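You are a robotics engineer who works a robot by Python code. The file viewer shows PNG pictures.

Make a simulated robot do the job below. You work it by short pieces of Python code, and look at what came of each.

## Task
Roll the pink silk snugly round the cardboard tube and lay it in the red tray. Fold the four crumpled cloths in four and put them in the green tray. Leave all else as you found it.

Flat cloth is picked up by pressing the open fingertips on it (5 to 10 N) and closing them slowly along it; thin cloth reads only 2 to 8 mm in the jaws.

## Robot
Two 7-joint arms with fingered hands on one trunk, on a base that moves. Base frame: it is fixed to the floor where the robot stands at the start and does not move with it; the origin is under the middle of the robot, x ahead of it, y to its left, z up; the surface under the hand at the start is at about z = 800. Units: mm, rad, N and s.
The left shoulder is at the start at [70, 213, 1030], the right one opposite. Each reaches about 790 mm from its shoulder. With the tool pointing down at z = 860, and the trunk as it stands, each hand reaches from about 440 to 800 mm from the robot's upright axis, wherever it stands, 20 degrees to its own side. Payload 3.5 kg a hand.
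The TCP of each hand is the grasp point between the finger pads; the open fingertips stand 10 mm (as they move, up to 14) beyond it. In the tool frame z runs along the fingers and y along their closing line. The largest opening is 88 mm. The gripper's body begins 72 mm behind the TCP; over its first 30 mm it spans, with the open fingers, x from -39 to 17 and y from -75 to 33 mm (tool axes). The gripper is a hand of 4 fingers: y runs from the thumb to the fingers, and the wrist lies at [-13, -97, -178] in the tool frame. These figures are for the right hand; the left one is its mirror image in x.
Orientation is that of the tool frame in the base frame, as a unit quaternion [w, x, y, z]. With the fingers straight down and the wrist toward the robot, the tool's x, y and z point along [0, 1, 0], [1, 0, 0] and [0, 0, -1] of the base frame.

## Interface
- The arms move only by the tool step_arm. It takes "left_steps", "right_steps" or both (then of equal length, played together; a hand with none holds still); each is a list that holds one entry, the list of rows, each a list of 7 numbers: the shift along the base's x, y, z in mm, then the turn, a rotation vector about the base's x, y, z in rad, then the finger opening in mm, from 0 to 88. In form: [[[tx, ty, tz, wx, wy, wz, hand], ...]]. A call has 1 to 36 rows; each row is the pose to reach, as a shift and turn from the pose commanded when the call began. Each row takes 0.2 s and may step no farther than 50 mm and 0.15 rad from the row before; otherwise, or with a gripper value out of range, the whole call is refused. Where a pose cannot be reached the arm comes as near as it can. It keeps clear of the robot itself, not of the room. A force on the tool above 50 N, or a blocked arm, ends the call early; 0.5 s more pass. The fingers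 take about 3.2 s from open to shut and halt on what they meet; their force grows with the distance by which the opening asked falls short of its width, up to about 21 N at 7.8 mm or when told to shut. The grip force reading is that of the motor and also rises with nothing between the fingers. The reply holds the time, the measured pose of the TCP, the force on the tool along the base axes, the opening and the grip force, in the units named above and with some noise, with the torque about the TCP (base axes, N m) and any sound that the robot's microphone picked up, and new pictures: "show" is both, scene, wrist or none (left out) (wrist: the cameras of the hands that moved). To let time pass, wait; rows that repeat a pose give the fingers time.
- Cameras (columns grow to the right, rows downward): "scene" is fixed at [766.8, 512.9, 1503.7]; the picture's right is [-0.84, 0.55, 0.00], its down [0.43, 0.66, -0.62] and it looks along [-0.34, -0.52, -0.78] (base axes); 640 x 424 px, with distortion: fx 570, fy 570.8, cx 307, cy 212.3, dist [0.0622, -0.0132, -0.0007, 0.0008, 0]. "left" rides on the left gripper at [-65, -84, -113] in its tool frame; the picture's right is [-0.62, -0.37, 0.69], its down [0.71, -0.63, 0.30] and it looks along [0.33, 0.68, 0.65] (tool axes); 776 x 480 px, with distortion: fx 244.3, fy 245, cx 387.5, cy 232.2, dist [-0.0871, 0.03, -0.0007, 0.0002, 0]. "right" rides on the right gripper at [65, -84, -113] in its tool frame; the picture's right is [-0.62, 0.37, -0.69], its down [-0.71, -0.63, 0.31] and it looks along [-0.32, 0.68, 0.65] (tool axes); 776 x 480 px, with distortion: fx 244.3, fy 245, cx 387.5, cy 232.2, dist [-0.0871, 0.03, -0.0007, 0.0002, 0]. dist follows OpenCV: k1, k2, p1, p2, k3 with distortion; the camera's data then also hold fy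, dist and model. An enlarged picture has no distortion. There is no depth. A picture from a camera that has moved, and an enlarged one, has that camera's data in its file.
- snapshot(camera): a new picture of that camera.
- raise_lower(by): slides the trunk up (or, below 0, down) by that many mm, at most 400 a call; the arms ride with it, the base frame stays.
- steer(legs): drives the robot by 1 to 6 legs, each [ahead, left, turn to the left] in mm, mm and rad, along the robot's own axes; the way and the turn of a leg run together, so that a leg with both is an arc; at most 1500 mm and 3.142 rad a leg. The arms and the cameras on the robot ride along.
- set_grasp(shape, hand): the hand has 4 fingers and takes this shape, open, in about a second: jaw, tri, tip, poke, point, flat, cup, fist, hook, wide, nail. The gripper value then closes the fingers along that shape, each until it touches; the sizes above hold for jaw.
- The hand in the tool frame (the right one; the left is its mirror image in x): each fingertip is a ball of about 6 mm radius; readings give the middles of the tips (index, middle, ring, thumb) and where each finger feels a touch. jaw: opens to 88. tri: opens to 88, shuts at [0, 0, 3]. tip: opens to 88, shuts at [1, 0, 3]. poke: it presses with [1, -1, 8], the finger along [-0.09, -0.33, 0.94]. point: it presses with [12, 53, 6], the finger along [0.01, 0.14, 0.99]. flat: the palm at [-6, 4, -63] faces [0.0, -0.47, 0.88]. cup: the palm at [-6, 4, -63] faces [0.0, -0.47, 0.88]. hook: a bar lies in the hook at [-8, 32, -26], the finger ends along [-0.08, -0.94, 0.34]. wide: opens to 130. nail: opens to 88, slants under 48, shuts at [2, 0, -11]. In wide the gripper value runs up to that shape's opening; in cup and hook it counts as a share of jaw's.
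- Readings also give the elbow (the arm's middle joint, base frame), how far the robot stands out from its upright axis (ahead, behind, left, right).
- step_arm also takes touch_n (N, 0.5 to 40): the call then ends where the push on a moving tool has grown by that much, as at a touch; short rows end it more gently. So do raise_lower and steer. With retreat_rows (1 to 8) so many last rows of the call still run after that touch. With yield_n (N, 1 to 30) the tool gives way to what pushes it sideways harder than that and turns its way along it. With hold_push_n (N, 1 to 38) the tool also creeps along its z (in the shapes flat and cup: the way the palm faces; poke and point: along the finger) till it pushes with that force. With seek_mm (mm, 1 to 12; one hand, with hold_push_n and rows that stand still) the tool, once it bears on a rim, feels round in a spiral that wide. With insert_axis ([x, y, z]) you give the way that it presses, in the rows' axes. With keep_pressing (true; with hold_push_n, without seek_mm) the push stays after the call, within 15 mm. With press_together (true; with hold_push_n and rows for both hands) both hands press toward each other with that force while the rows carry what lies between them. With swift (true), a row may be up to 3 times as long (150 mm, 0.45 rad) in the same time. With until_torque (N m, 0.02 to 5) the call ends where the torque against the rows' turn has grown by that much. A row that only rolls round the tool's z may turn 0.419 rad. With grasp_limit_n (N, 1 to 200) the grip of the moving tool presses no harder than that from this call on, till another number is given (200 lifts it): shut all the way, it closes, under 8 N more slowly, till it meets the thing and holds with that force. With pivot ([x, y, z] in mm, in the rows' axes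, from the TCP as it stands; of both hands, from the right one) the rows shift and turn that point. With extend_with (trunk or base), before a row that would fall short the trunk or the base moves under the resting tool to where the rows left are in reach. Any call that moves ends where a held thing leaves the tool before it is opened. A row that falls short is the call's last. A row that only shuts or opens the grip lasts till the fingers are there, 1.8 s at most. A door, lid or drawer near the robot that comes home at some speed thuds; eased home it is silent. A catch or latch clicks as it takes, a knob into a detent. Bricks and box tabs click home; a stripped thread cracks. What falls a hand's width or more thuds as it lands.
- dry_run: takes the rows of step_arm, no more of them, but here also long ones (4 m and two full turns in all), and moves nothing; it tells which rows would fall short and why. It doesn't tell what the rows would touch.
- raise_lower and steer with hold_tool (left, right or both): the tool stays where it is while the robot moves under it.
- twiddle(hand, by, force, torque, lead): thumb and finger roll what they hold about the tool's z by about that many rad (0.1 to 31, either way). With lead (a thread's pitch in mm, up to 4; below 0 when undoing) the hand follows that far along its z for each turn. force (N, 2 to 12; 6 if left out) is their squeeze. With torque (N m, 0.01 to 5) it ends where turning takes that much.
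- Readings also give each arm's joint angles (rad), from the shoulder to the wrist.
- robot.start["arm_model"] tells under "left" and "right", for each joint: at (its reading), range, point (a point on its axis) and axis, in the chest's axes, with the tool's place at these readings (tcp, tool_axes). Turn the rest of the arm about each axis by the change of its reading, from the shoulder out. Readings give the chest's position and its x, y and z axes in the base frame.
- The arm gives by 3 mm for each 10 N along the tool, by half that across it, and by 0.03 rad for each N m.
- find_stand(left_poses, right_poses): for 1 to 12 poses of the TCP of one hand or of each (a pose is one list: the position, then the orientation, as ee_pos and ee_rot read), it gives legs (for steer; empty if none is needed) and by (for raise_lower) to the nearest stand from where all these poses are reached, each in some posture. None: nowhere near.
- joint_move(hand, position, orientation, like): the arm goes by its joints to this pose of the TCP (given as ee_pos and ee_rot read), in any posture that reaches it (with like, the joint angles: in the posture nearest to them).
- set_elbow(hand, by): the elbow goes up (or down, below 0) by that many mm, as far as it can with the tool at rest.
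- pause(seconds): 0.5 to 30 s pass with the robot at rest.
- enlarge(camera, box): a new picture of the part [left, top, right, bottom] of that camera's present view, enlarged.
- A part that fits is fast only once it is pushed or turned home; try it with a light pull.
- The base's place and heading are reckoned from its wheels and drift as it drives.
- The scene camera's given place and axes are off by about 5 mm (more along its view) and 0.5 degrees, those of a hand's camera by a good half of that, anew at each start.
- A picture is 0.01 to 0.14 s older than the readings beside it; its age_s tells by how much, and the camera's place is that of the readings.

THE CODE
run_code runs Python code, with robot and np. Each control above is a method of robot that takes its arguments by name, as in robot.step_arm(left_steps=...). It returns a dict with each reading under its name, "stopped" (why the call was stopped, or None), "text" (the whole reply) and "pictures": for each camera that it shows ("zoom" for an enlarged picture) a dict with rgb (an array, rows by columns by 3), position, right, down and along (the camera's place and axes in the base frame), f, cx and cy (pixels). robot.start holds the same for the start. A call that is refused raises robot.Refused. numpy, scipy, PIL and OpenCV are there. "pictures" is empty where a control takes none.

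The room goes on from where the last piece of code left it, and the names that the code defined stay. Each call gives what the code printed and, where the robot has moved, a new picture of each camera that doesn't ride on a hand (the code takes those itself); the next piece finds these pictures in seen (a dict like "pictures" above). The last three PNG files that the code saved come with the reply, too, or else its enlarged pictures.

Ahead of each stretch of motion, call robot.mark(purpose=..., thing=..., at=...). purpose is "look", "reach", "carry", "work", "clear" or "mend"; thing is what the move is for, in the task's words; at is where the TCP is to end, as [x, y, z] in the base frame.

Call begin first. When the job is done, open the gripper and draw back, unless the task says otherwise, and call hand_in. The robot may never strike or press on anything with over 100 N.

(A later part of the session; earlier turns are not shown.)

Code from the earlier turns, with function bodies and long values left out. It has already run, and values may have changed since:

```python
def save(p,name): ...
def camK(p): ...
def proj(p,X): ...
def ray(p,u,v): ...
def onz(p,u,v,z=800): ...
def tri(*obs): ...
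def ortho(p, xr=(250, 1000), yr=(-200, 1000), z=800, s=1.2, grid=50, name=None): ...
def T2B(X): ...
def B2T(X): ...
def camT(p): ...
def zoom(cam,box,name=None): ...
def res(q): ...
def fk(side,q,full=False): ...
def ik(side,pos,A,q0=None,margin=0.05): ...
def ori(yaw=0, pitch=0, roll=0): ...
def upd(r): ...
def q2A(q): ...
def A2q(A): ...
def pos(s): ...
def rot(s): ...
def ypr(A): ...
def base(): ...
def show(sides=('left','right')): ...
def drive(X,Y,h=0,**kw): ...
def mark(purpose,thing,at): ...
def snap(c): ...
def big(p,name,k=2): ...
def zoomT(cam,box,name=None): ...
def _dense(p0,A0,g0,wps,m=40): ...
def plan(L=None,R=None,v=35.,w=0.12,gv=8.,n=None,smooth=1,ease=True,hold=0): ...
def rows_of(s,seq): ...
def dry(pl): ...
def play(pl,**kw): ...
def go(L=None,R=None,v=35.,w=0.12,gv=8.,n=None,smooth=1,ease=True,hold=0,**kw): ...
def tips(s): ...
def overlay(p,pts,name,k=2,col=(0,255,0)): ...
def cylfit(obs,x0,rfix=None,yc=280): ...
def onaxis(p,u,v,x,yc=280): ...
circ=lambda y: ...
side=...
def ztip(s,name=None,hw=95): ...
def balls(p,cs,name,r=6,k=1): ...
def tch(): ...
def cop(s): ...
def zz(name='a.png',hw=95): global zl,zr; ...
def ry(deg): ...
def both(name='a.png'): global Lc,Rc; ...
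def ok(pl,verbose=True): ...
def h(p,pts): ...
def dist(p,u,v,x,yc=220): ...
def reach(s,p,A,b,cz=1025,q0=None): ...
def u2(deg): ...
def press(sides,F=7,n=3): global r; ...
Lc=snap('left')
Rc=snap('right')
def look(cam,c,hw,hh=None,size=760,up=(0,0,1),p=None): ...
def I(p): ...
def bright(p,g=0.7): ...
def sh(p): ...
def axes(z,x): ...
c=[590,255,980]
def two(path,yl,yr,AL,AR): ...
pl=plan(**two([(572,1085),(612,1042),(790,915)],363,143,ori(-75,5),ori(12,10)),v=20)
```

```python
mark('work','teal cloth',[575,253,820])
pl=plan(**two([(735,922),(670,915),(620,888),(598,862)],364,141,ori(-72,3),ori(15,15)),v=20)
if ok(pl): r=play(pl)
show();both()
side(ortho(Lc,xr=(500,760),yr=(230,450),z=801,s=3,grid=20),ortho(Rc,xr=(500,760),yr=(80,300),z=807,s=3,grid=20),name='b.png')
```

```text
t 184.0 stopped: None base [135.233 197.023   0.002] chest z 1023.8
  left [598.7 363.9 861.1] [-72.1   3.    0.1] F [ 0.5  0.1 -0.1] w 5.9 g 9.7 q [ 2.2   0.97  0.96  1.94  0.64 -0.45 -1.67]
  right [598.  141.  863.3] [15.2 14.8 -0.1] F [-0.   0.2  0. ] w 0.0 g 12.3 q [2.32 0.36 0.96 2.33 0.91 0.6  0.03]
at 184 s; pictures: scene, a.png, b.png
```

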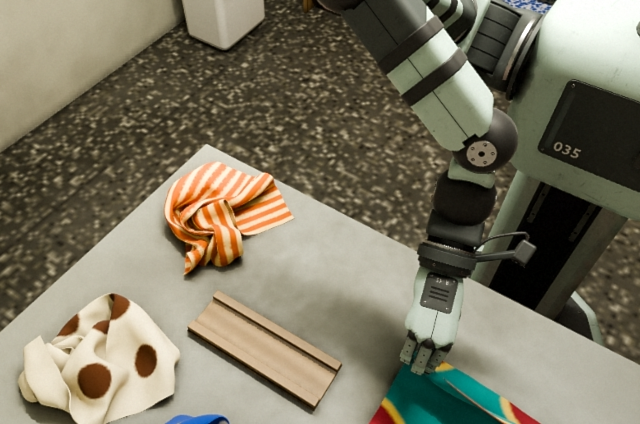

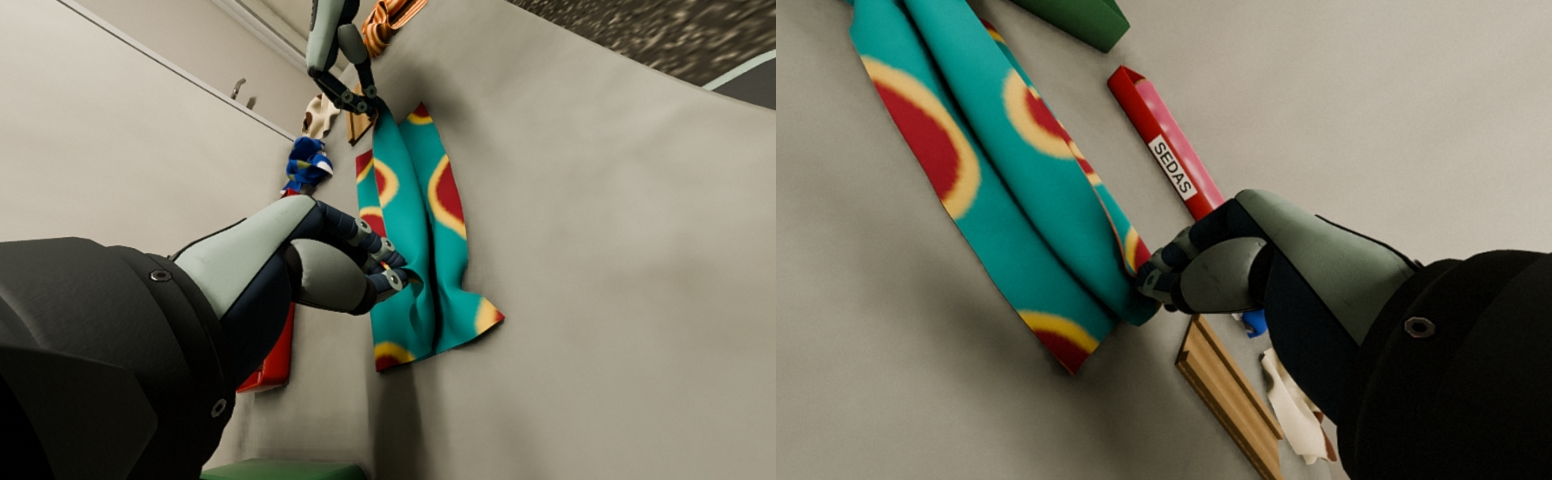

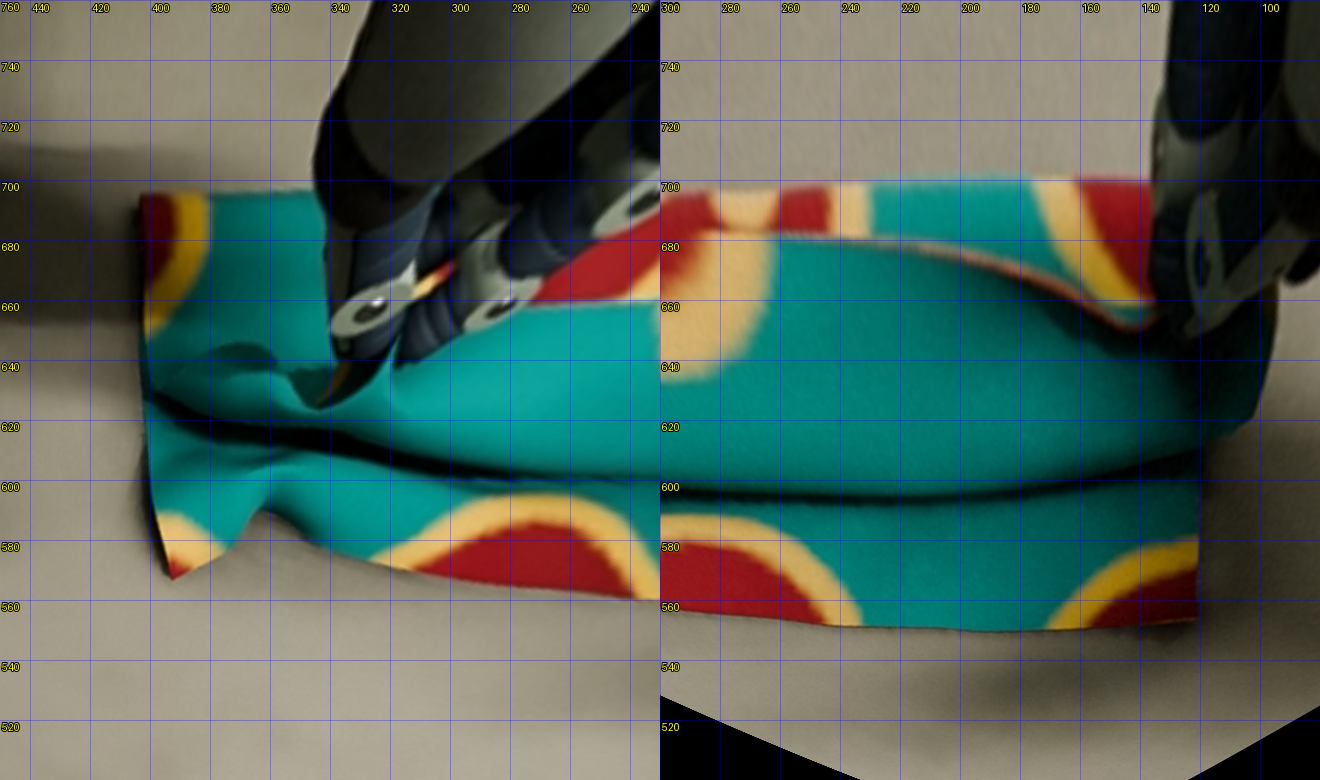

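```python
pl=plan(L=[([586,364,840],ori(-72,2),0),([576,364,822],ori(-72,0),0)],R=[([580,140,840],ori(15,22),0),([564,139,822],ori(15,28),0)],v=12)
if ok(pl): r=play(pl)
show()
def top(xr=(520,740),yl=(230,430),yr=(100,300),name='b.png',s=3,z=0):
    global Lc,Rc
    Lc,Rc=snap('left'),snap('right')
    side(ortho(Lc,xr=xr,yr=yl,z=801+z,s=s,grid=20),ortho(Rc,xr=xr,yr=yr,z=807+z,s=s,grid=20),name=name)
top();zz('a.png',hw=150)
```

```text
t 186.2 stopped: None base [135.233 197.023   0.002] chest z 1023.4
  left [575.3 363.8 821.8] [-71.7  -0.   -0.1] F [0.7 0.3 0.3] w 5.9 g 9.5 q [ 2.15  0.98  0.91  2.03  0.63 -0.34 -1.66]
  right [565.  139.1 823. ] [15.2 27.7 -0.2] F [ 0.1  0.5 -0.1] w 0.0 g 12.4 q [ 2.24 -0.32  0.68  2.51  1.46  1.07  1.27]
at 186 s; pictures: scene, b.png, a.png
```

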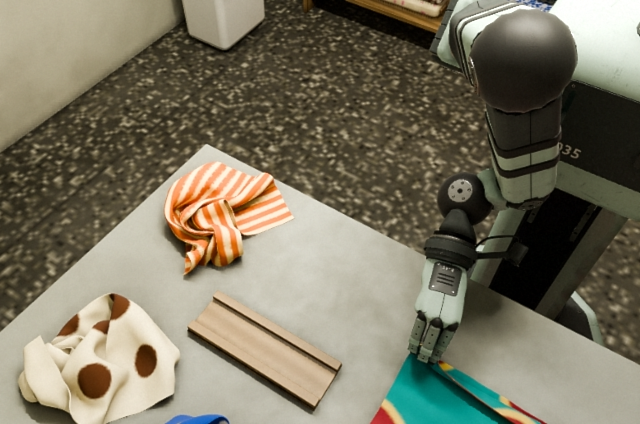

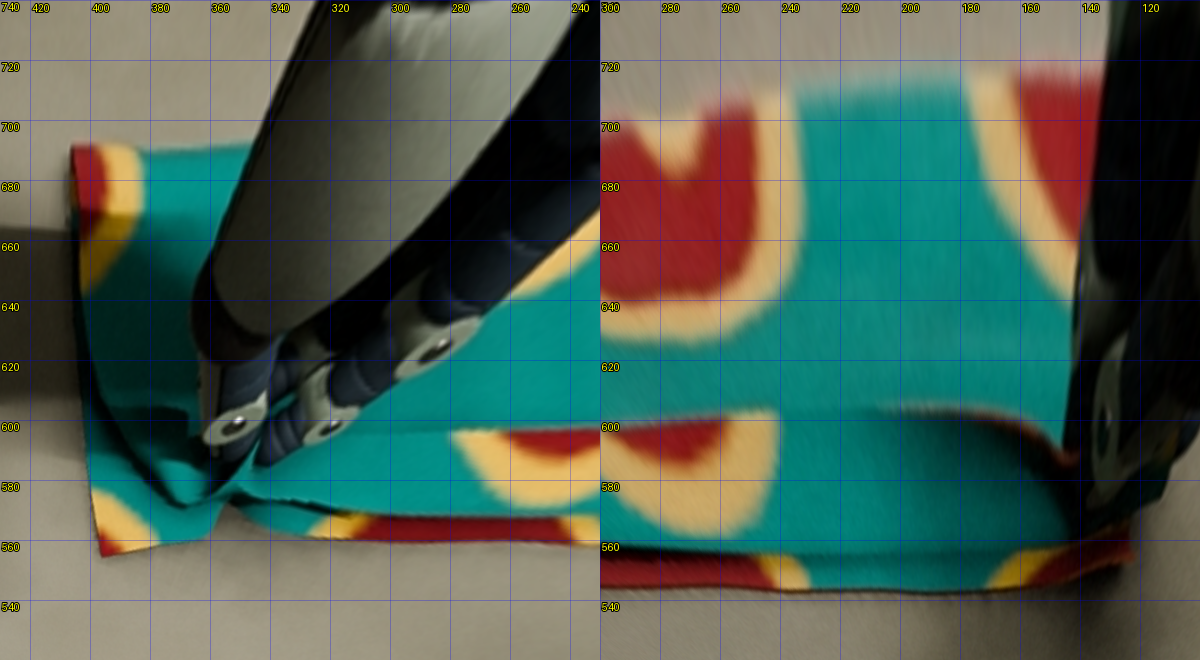

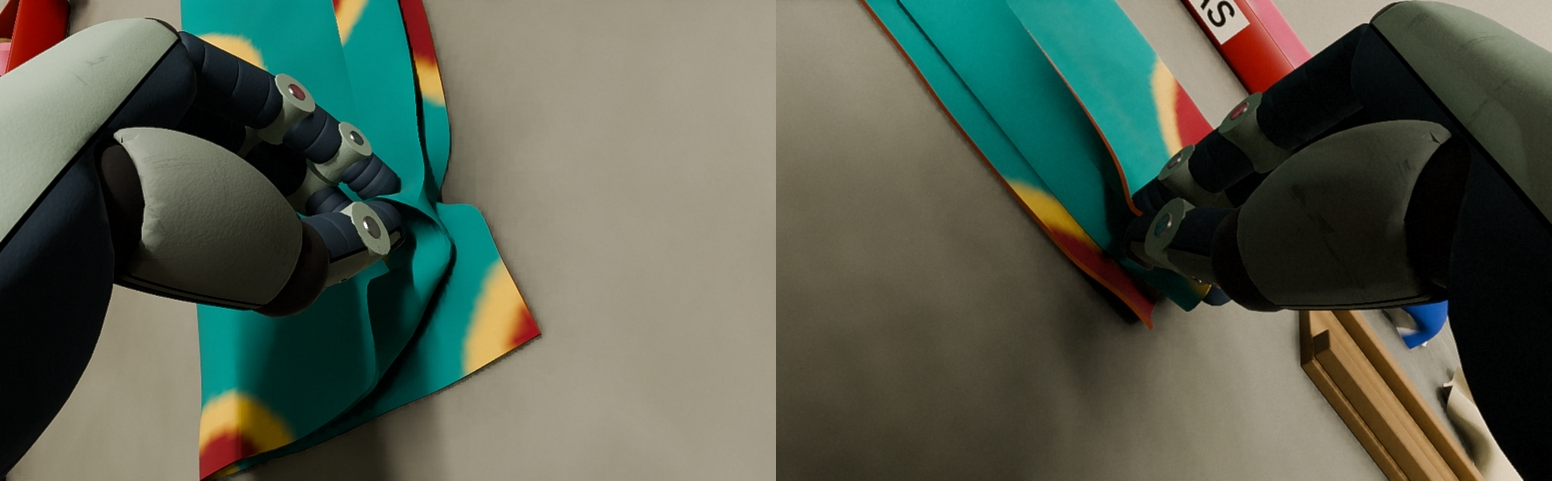

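```python
mark('mend','teal cloth',[570,252,822])
pl=plan(L=[([640,364,885],ori(-72,2),0),([738,364,930],ori(-72,2),0),([738,364,930],None,0),([660,365,868],None,0),([578,366,820],ori(-72,0),0)],
        R=[([636,140,887],ori(15,20),0),([733,140,932],ori(15,15),0),([733,140,932],None,0),([652,139,869],ori(15,18),0),([566,138,821],ori(15,24),0)],v=22,smooth=0.5)
if ok(pl): r=play(pl)
show();top();zz('a.png',hw=150)
```

```text
t 190.9 stopped: None base [135.325 196.983   0.002] chest z 1023.3
  left [578.5 366.2 820.2] [-72.    0.2  -0.1] F [ 0.4 -1.1  0.1] w 5.9 g 10.1 q [ 2.13  0.99  0.94  2.01  0.64 -0.34 -1.69]
  right [565.6 137.6 821.2] [14.6 24.2  0.3] F [0.  1.8 0.7] w 0.0 g 11.9 q [ 2.27 -0.07  0.76  2.49  1.17  1.02  0.77]
at 191 s; pictures: scene, b.png, a.png
```

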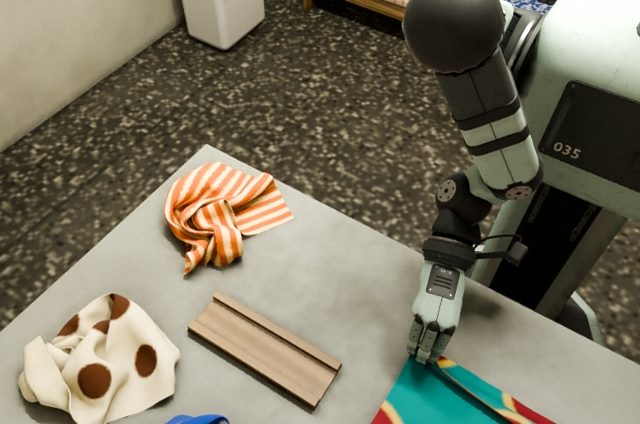

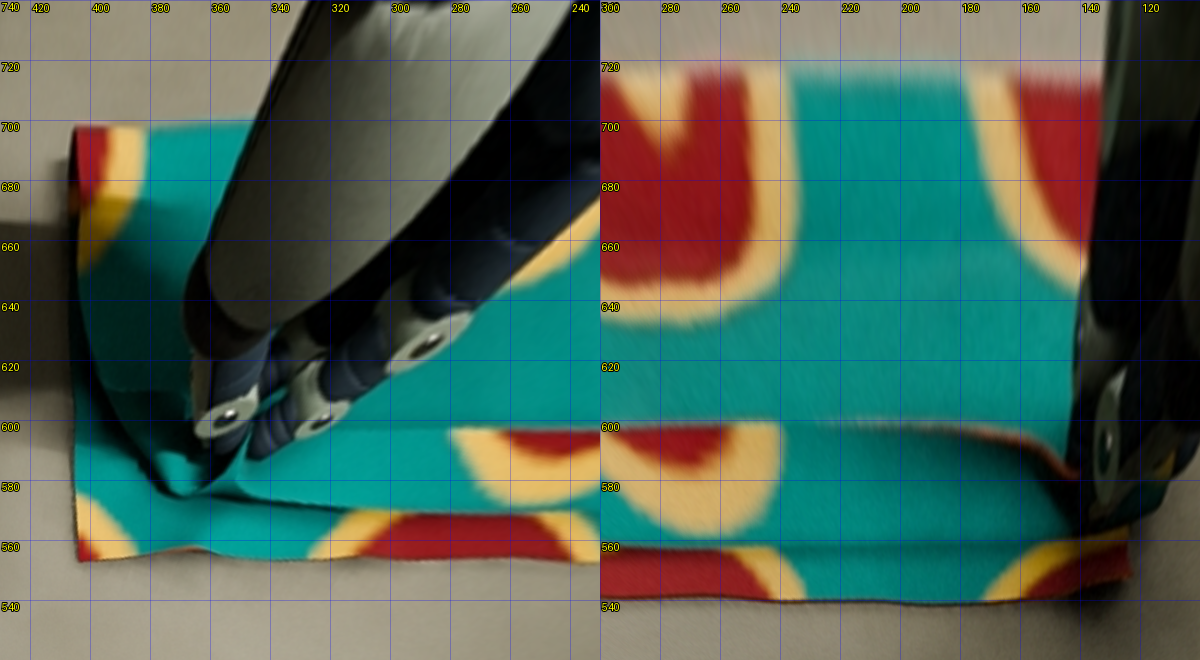

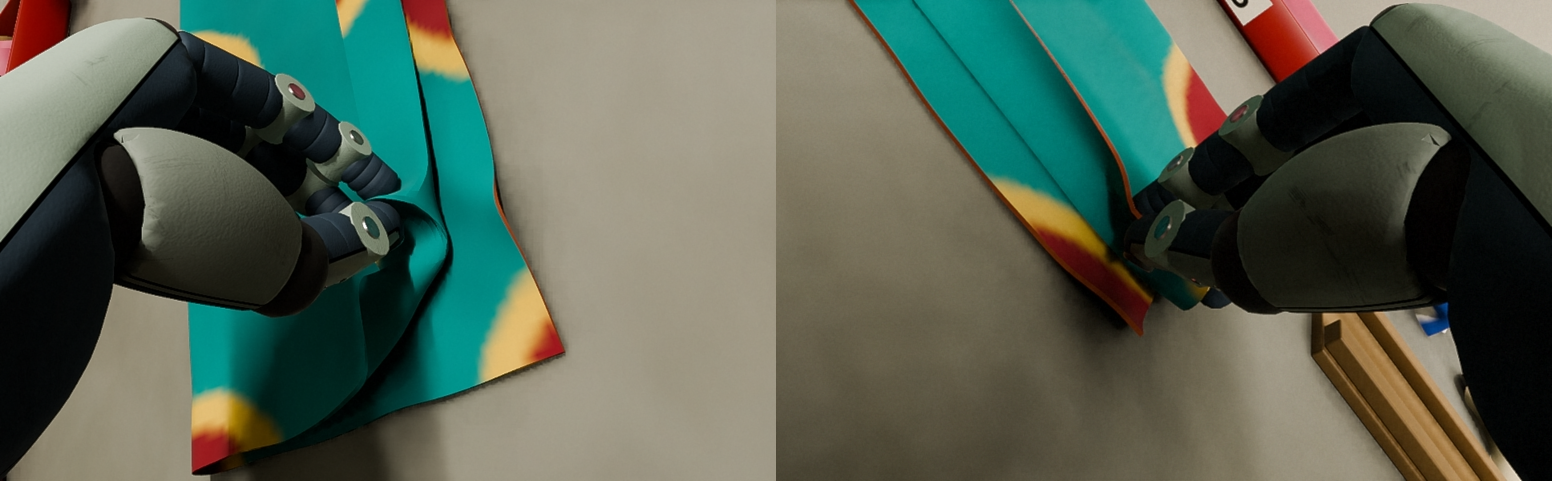

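```python
mark('clear','teal cloth',[570,253,900])
r=go(L=[([577,366,822],None,30)],R=[([563,138,823],None,26)],gv=5.5,ease=False)
pl=plan(L=[([572,385,850],None,40),([590,410,910],ori(-75,8),40)],R=[([558,134,850],ori(17,15),36),([590,110,915],ori(50,8),40)],v=22)
if ok(pl): r=play(pl)
show();top(xr=(510,740),yl=(230,440),yr=(90,300));both()
```

```text
t 196.6 stopped: None base [135.233 197.023   0.002] chest z 1023.3
  left [589.6 409.6 909.7] [-75.1   7.8   0.1] F [0.5 0.6 0.1] w 39.6 g 0.1 q [ 2.33  1.11  0.95  1.88  0.74 -0.67 -1.8 ]
  right [590.6 110.  915.1] [50.1  8.1  0. ] F [ 0.   0.  -0.3] w 38.5 g 0.2 q [ 2.4   0.81  0.94  2.18  0.55 -0.06 -0.99]
at 197 s; pictures: scene, b.png, a.png
```

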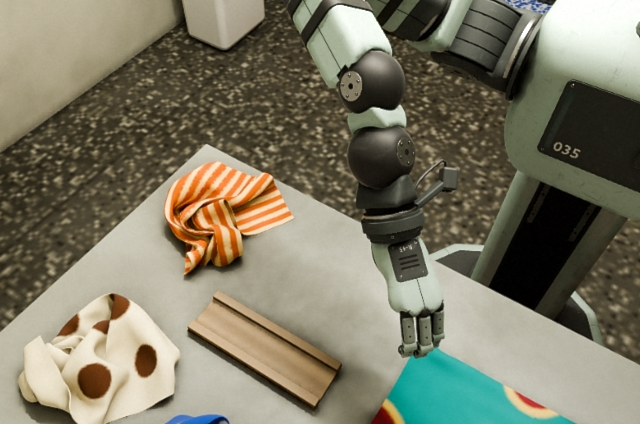

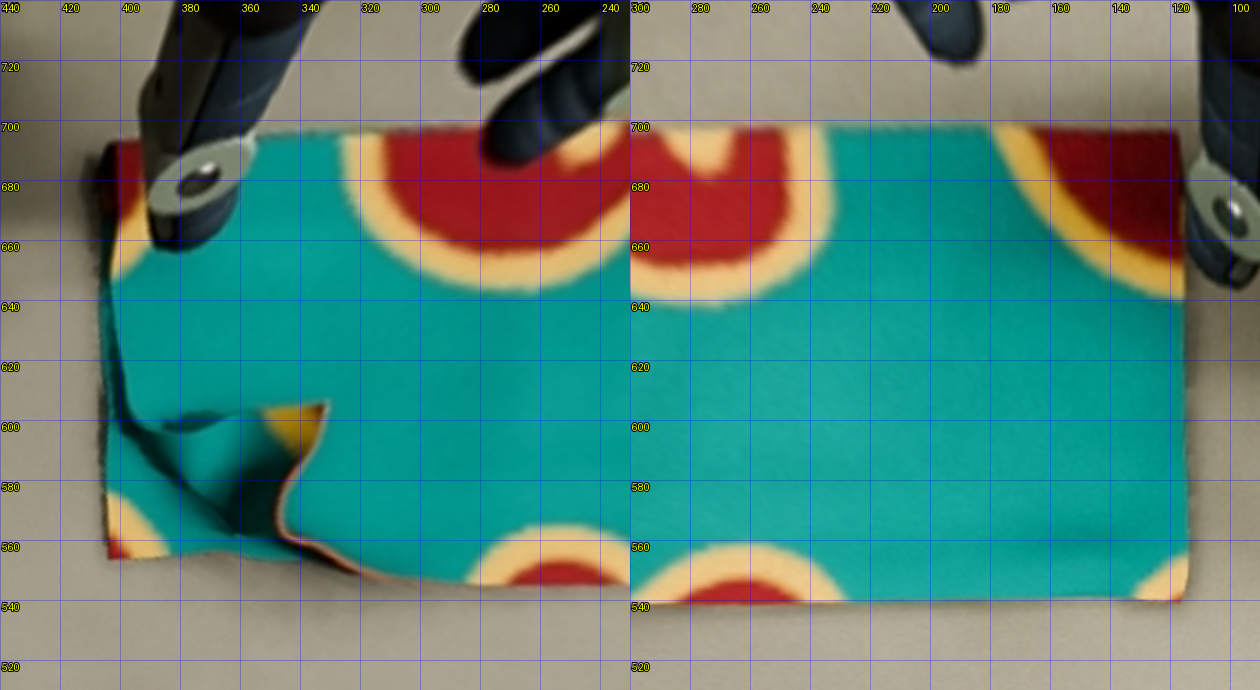

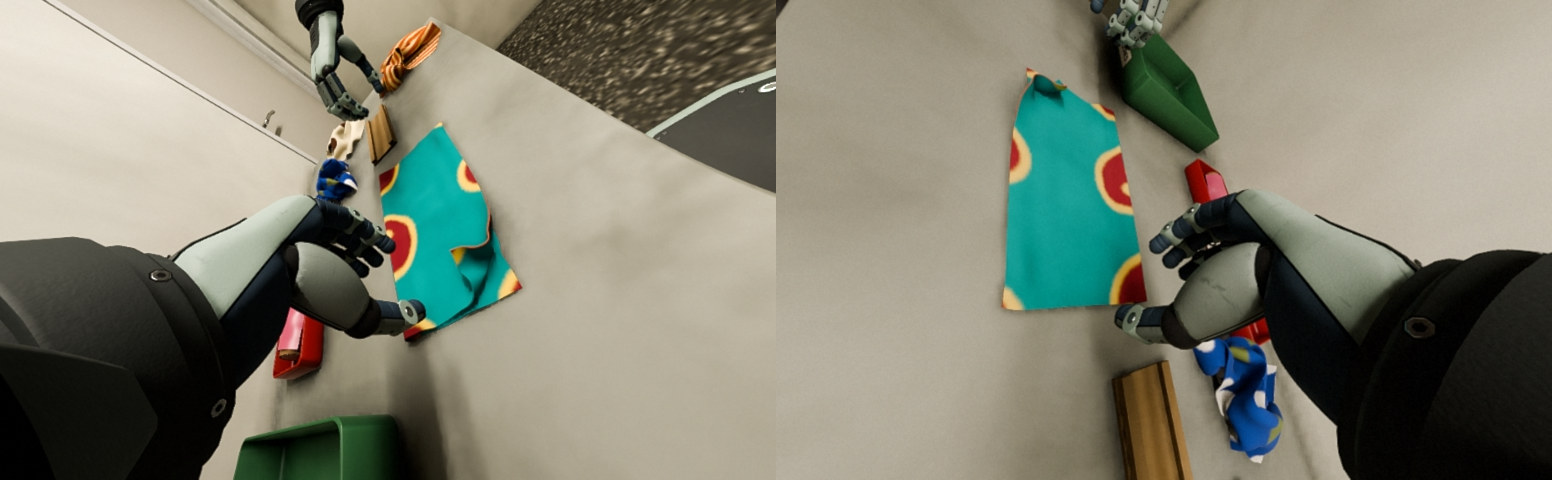

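```python
vl=look('left',[585,360,812],60,60,600);vr=look('right',[585,360,812],60,60,600);side(bright(vl),bright(vr),name='a.png')
print(tri((Lc,450,251),(Rc,1066-776,85)))
```

```text
(array([582.3, 365. , 843.7]), [2.0, 2.0])
at 197 s; pictures: a.png
```

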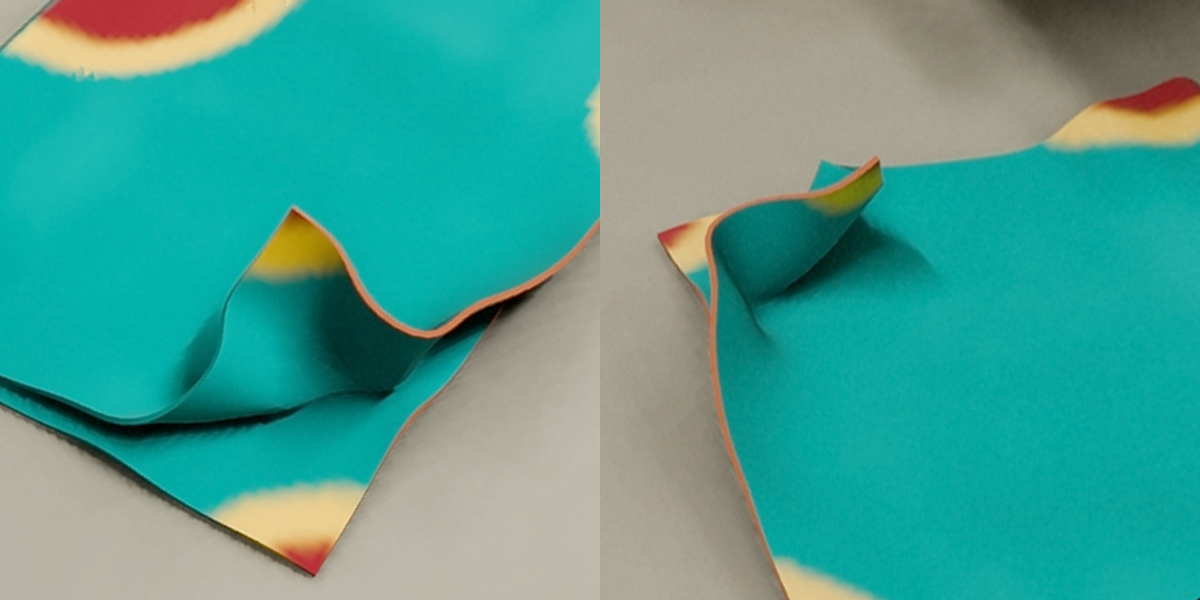

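```python
mark('mend','teal cloth',[526,417,818])
Ab=ori(-49,-8)
pl=plan(L=[([566,372,865],Ab,70),([563,374,823],Ab,70),([563,374,823],Ab,70),([528,414,821],Ab,70)],v=14,smooth=0.4)
if ok(pl): r=play(pl)
r=go(L=[([528,414,812],None,70)],v=3,ease=False,touch_n=3);show(['left'])
vl=look('left',[570,380,806],60,60,600);vr=look('right',[570,380,806],60,60,600);side(bright(vl),bright(vr),name='a.png')
```

```text
STOPPED: stopped in row 4 (left hand): the force on the tool changed by as much as was asked; the commanded pose now lies on the row's line, as far along as the tool got
t 201.0 stopped: stopped in row 4 (left hand): the force on the tool changed by as much as was asked; the commanded pose now lies on the row's line, as far along as the tool got base [135.233 197.023   0.002] chest z 1023.9
  left [528.7 413.6 817. ] [-49.1  -7.8  -0.1] F [0.4 0.3 1.7] w 68.2 g 0.1 q [ 2.3   1.15  0.88  2.28  0.88 -0.09 -1.31]
at 201 s; pictures: scene, a.png
```

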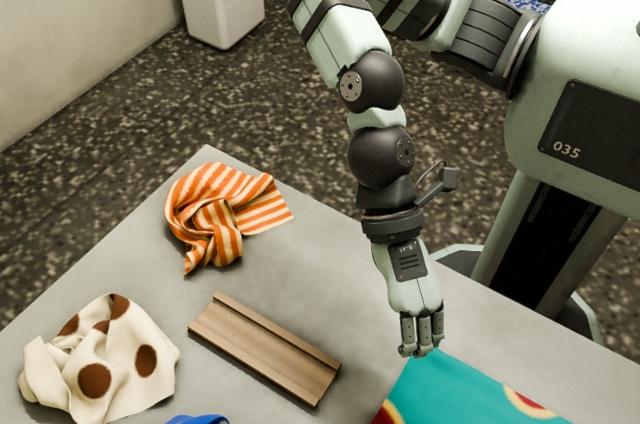

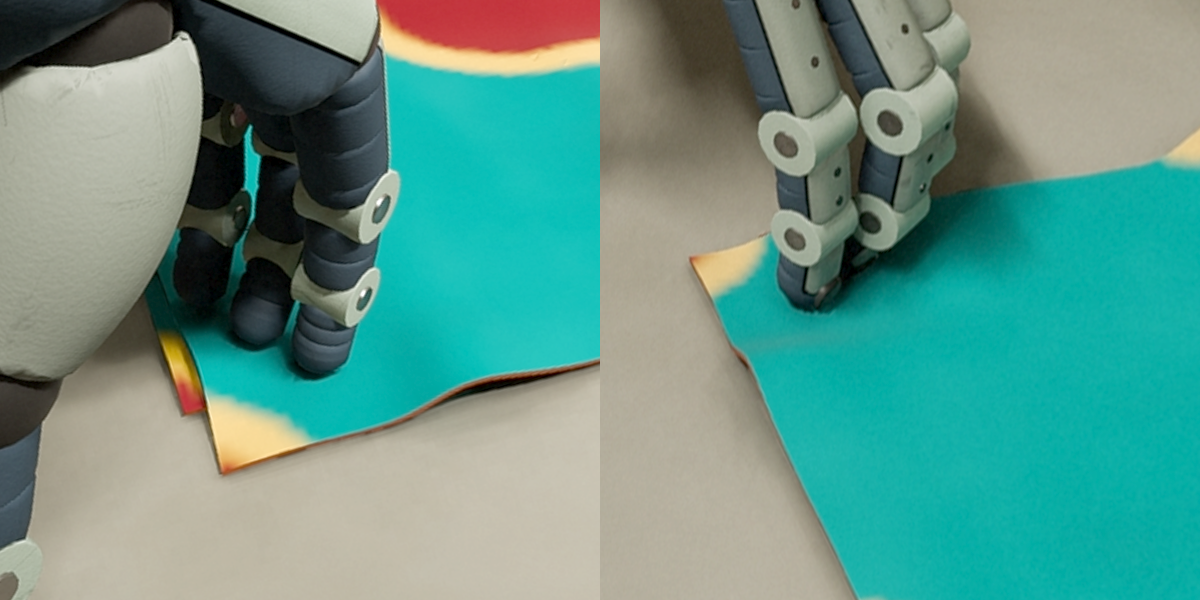

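```python
mark('reach','teal cloth',[620,390,812])
pl=plan(L=[([535,410,845],ori(-42,-5),60),([620,391,845],ori(0,0.3),38)],v=22,w=0.14)
if ok(pl): r=play(pl)
show(['left']);top(xr=(510,740),yl=(230,440),yr=(90,300))
```

```text
t 203.7 stopped: None base [135.325 196.983   0.002] chest z 1024.0
  left [619.3 392.1 843.8] [ 0.1 -0.1  0.1] F [0.1 0.6 0. ] w 38.5 g 0.0 q [ 2.26  0.76  0.94  2.17  1.04  0.3  -0.25]
at 204 s; pictures: scene, b.png
```

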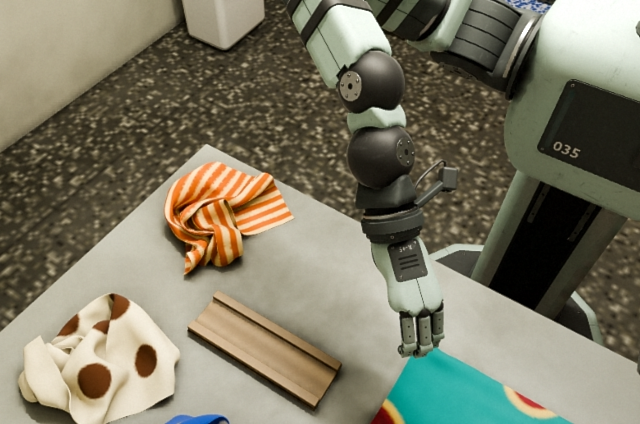

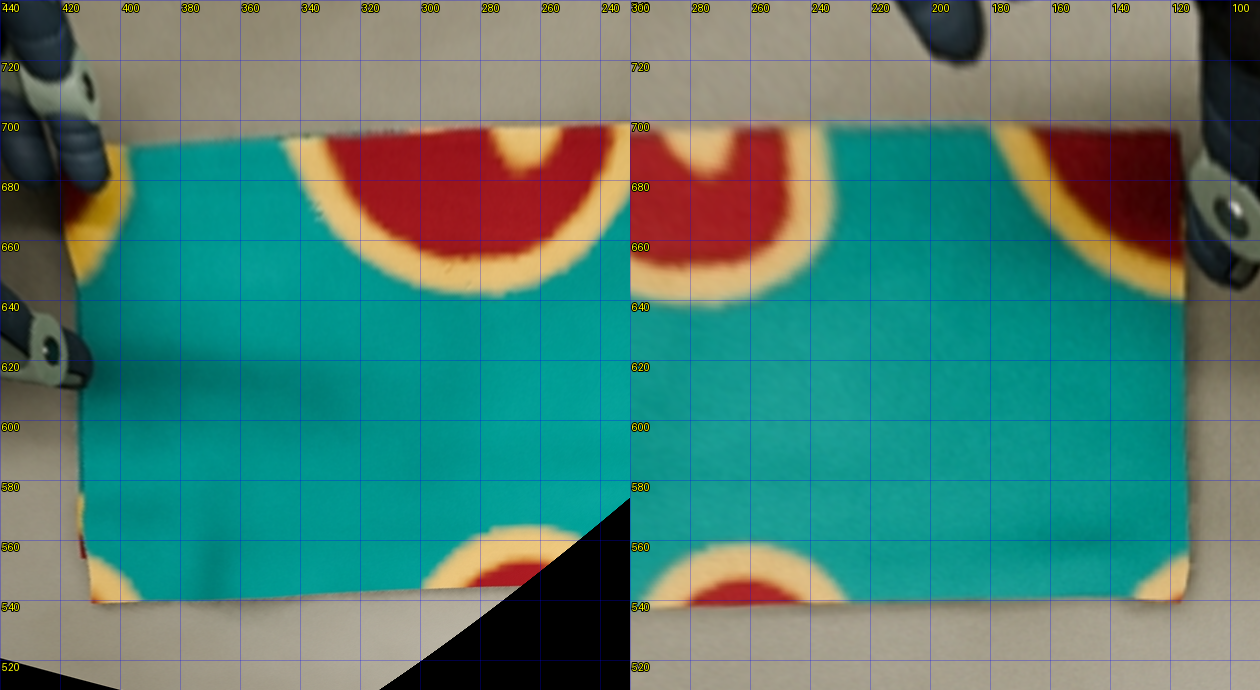

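```python
r=go(L=[([618,401,815],ori(0,0.2),38)],v=14)
press(['left'],F=8);i1=I(ztip('left',hw=90))
r=go(L=[(None,ori(0,1.0),20)],gv=4,ease=False,hold_push_n=8,grasp_limit_n=10);show(['left']);tch()
side(i1,I(ztip('left',hw=90)),name='a.png')
```

```text
left [618.3 400.4 810.4] [0.1 0.5 0.1] F [-0.6  1.1  9.2] cop [-13.9 -22.5]
t 207.6 stopped: None base [135.325 196.983   0.002] chest z 1023.9
  left [619.7 399.6 809.2] [ 0.3  1.3 -0.1] F [1.9 0.9 6.9] w 17.5 g 2.8 q [ 2.18  0.78  0.88  2.18  0.96  0.43 -0.29]
   left tips [[-5.2, 10.9, 2.1], [8.5, 13.2, 2.2], [23.2, 10.0, -0.2], [-0.8, -6.9, 0.4]] [] M [-0.063 -0.082  0.018] cop [-13.3   6.2]
   right tips [[4.4, 26.4, 2.5], [-10.4, 25.9, 4.0], [-24.5, 26.5, 0.4], [-0.2, -26.3, 2.9]] [] M [-0.013  0.026 -0.006] cop None
at 208 s; pictures: scene, a.png
```

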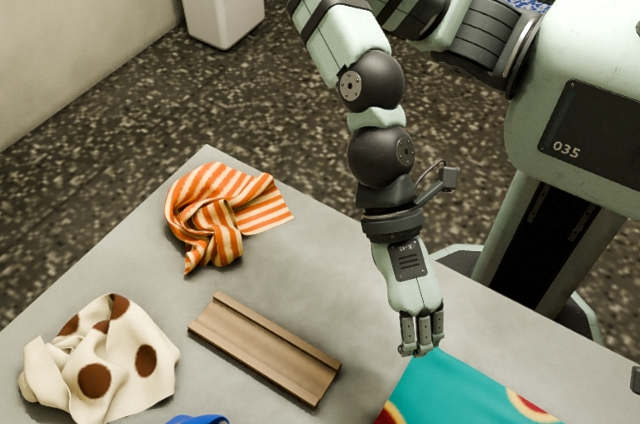

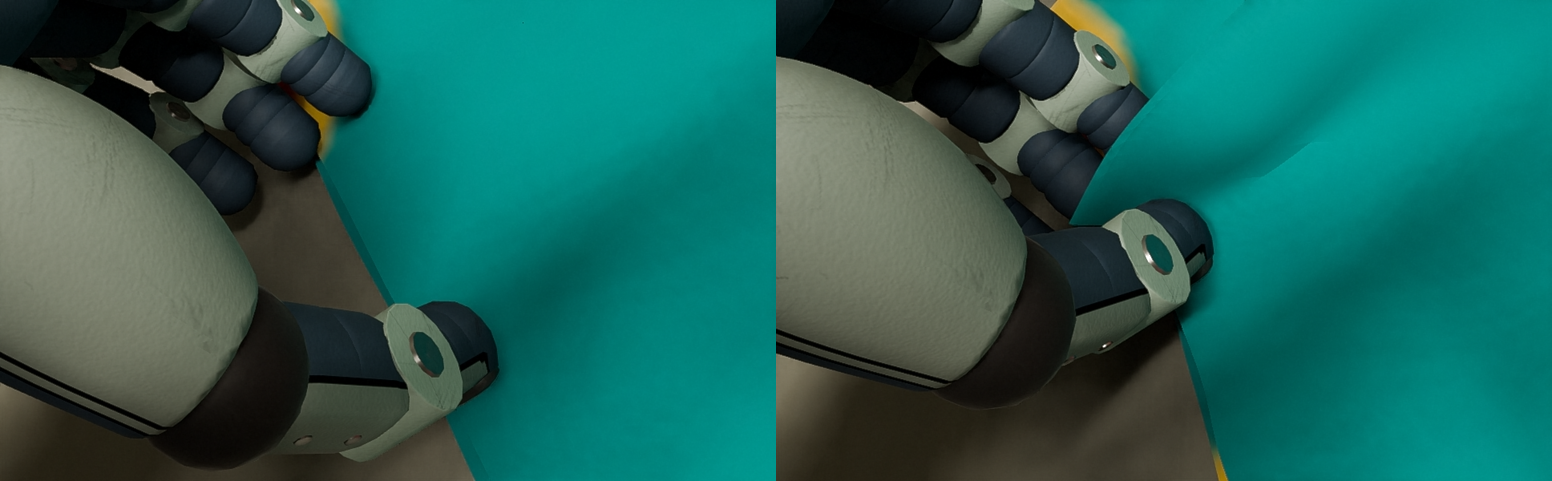

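```python
r=go(L=[(None,ori(0,2.5),0)],gv=5,ease=False,hold=1,hold_push_n=5,grasp_limit_n=12);show(['left'])
mark('work','teal cloth',[620,130,822])
r=go(L=[([620,396,826],ori(0,2.5),0),([620,350,872],ori(0,2.5,-8),0)],v=16);show(['left'])
both();c=[620,350,840];side(bright(look('left',c,100,100,600)),bright(look('right',c,100,100,600)),name='b.png')
```

```text
t 209.3 stopped: None base [135.233 197.023   0.002] chest z 1023.9
  left [619.1 399.8 809.9] [-0.3  2.1 -0.1] F [ 0.6 -0.1  4.6] w 8.1 g 12.0 q [ 2.19  0.8   0.88  2.2   0.95  0.45 -0.3 ]
t 211.1 stopped: None base [135.233 197.023   0.002] chest z 1023.9
  left [618.7 351.1 868.9] [-0.   2.3 -7.8] F [ 0.2  0.8 -0.2] w 5.9 g 11.6 q [ 2.3   0.75  0.98  2.21  0.97  0.28 -0.15]
at 211 s; pictures: scene, a.png, b.png
```

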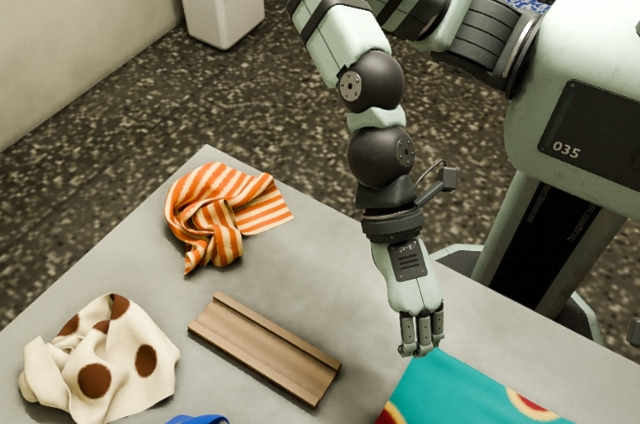

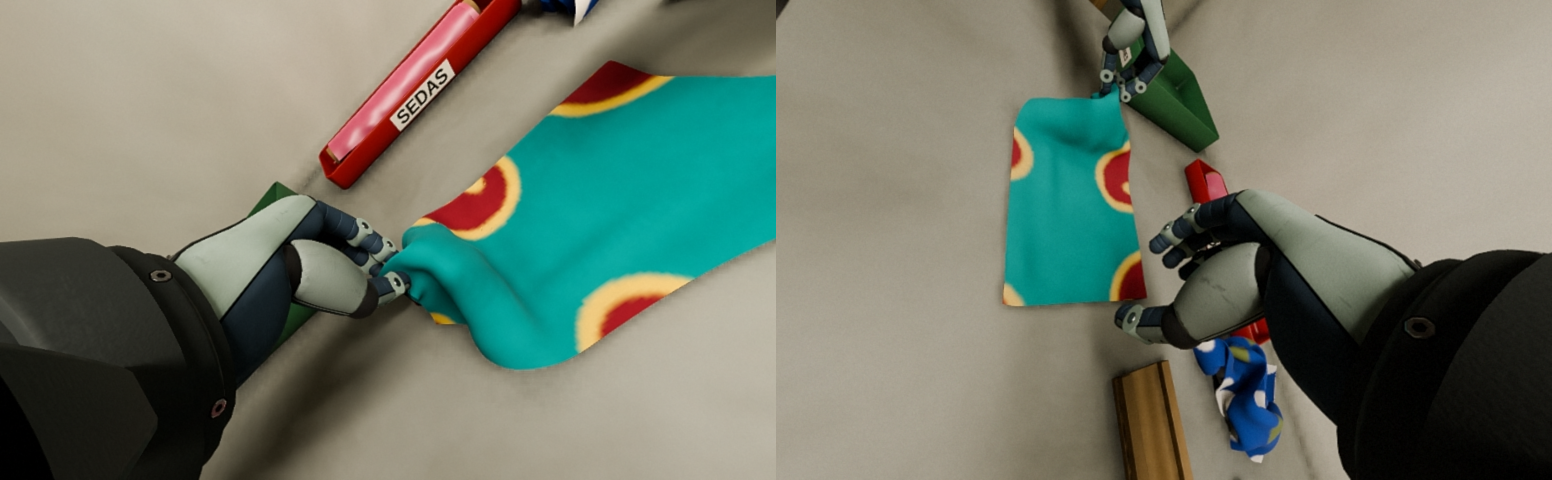

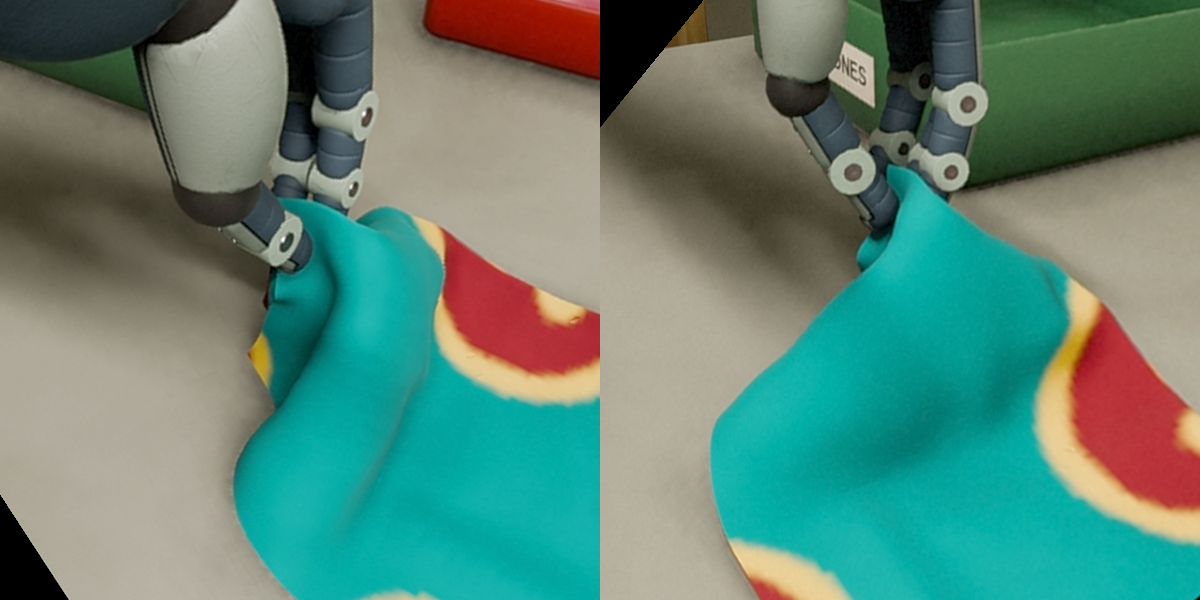

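```python
for rl in (22,12,0):
    pl=plan(L=[([620,300,912],ori(0,2,rl*.4),0),([620,258,925],ori(-5,2,rl*.7),0),([620,200,880],ori(-8,2,rl),0)],R=[([610,-70,950],ori(70,15),40)],v=18,smooth=0.6)
    if ok(pl,False): print(rl);r=play(pl);break
show();both();c=[620,230,840];side(bright(look('left',c,120,120,600)),bright(look('right',c,120,120,600)),name='b.png')
```

```text
22
t 215.0 stopped: None base [135.233 197.023   0.002] chest z 1023.8
  left [619.9 200.  879.6] [-8.2  2.1 21.9] F [-0.2  0.5  0.1] w 5.9 g 12.1 q [ 2.36 -0.18  1.04  1.78  1.23  0.    0.02]
  right [610.  -68.9 951. ] [70.  15.1  0.2] F [ 0.1 -0.1 -0.4] w 38.5 g 0.0 q [ 2.55  1.16  0.71  1.74  0.64 -0.84 -1.8 ]
at 215 s; pictures: scene, a.png, b.png
```

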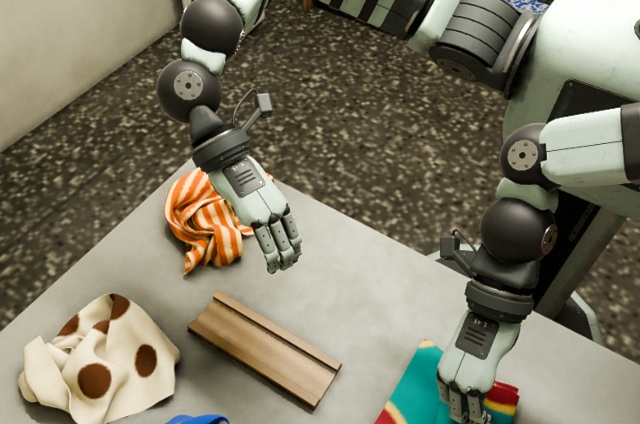

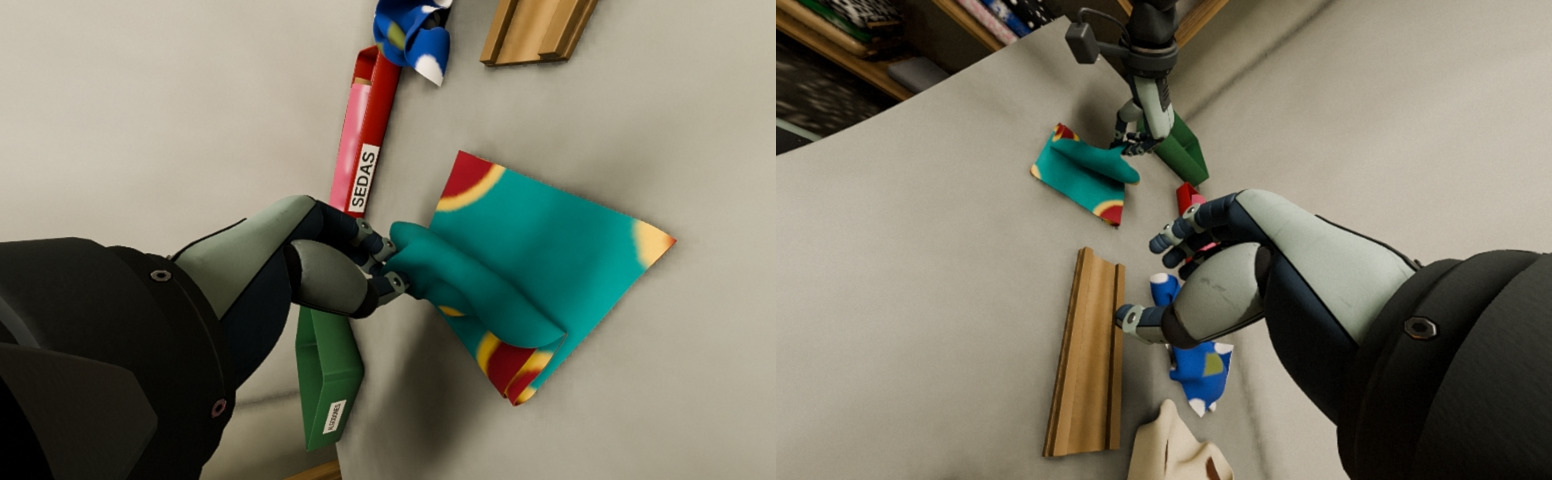

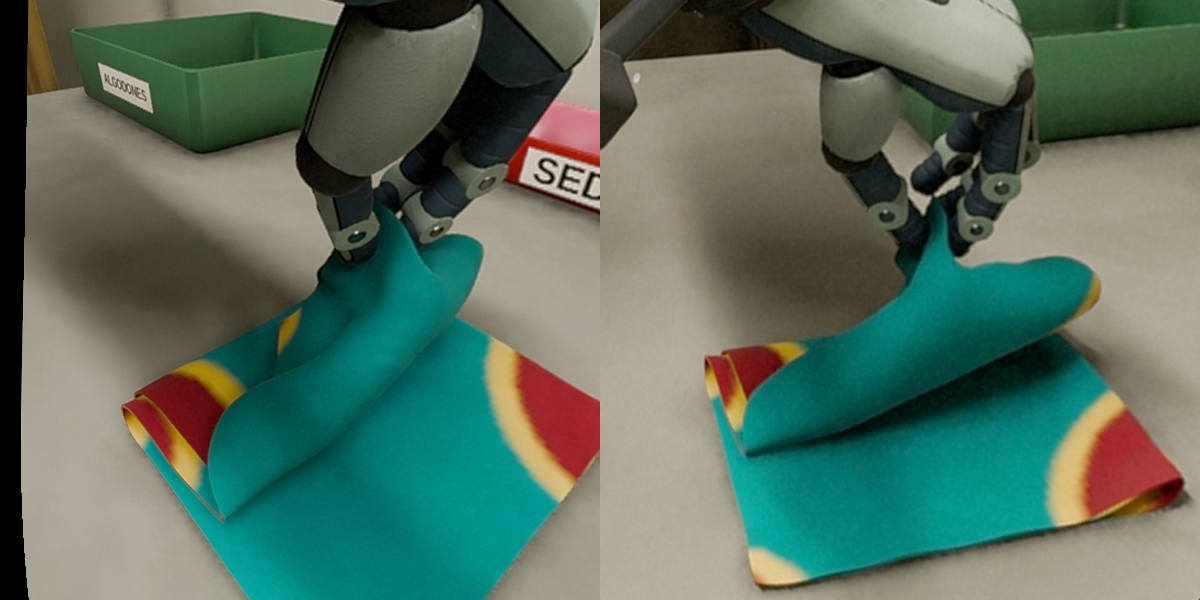

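```python
print(onz(Lc,516,405,806).round(),onz(Lc,459,150,805).round(),onz(Lc,677,240,804).round())
pl=plan(L=[([622,160,846],ori(-8,2,22),0),([622,130,826],ori(-8,2,22),0)],v=14)
if ok(pl): r=play(pl)
show(['left']);c=[620,190,820];side(bright(look('left',c,120,120,600)),bright(look('right',c,120,120,600)),name='b.png')
```

```text
[548. 254. 806.] [700. 125. 805.] [548. 123. 804.]
t 217.4 stopped: None base [135.233 197.023   0.002] chest z 1023.7
  left [622.4 129.9 826. ] [-8.1  2.  22.2] F [0.3 0.7 0.5] w 5.9 g 12.2 q [ 2.04 -0.36  1.17  1.44  1.44  0.16 -0.06]
at 218 s; pictures: scene, b.png
```

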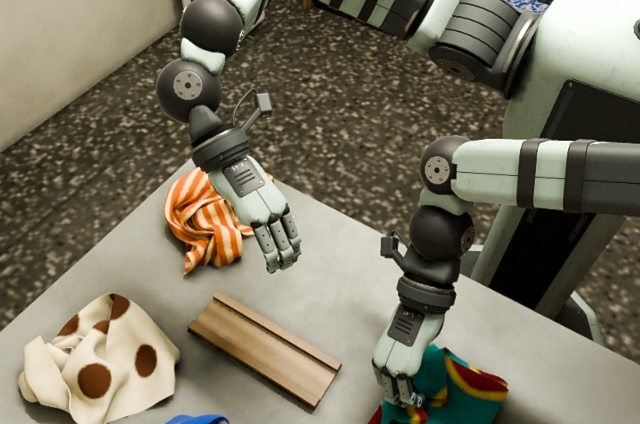

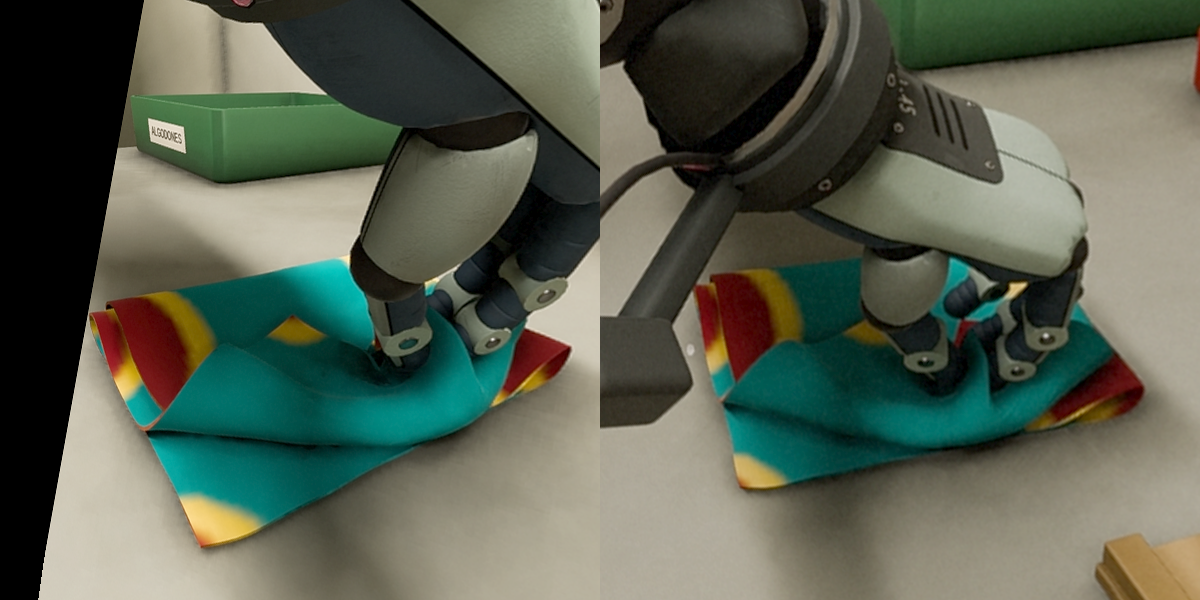

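```python
mark('mend','teal cloth',[620,410,818])
pl=plan(L=[([621,185,880],ori(-6,2,14),0),([620,275,925],ori(-3,2,5),0),([620,365,885],ori(0,2,0),0),([620,400,852],ori(0,2,0),0)],v=22,smooth=0.6)
if ok(pl): r=play(pl)
show(['left']);both();c=[620,380,830];side(bright(look('left',c,110,110,600)),bright(look('right',c,110,110,600)),name='b.png')
```

```text
t 221.3 stopped: None base [135.233 197.023   0.002] chest z 1023.9
  left [619.5 400.8 852.1] [ 0.   2.  -0.1] F [ 0.3  0.4 -0.1] w 5.9 g 12.2 q [ 2.36  0.77  0.84  2.2   0.97  0.31 -0.26]
at 221 s; pictures: scene, a.png, b.png
```

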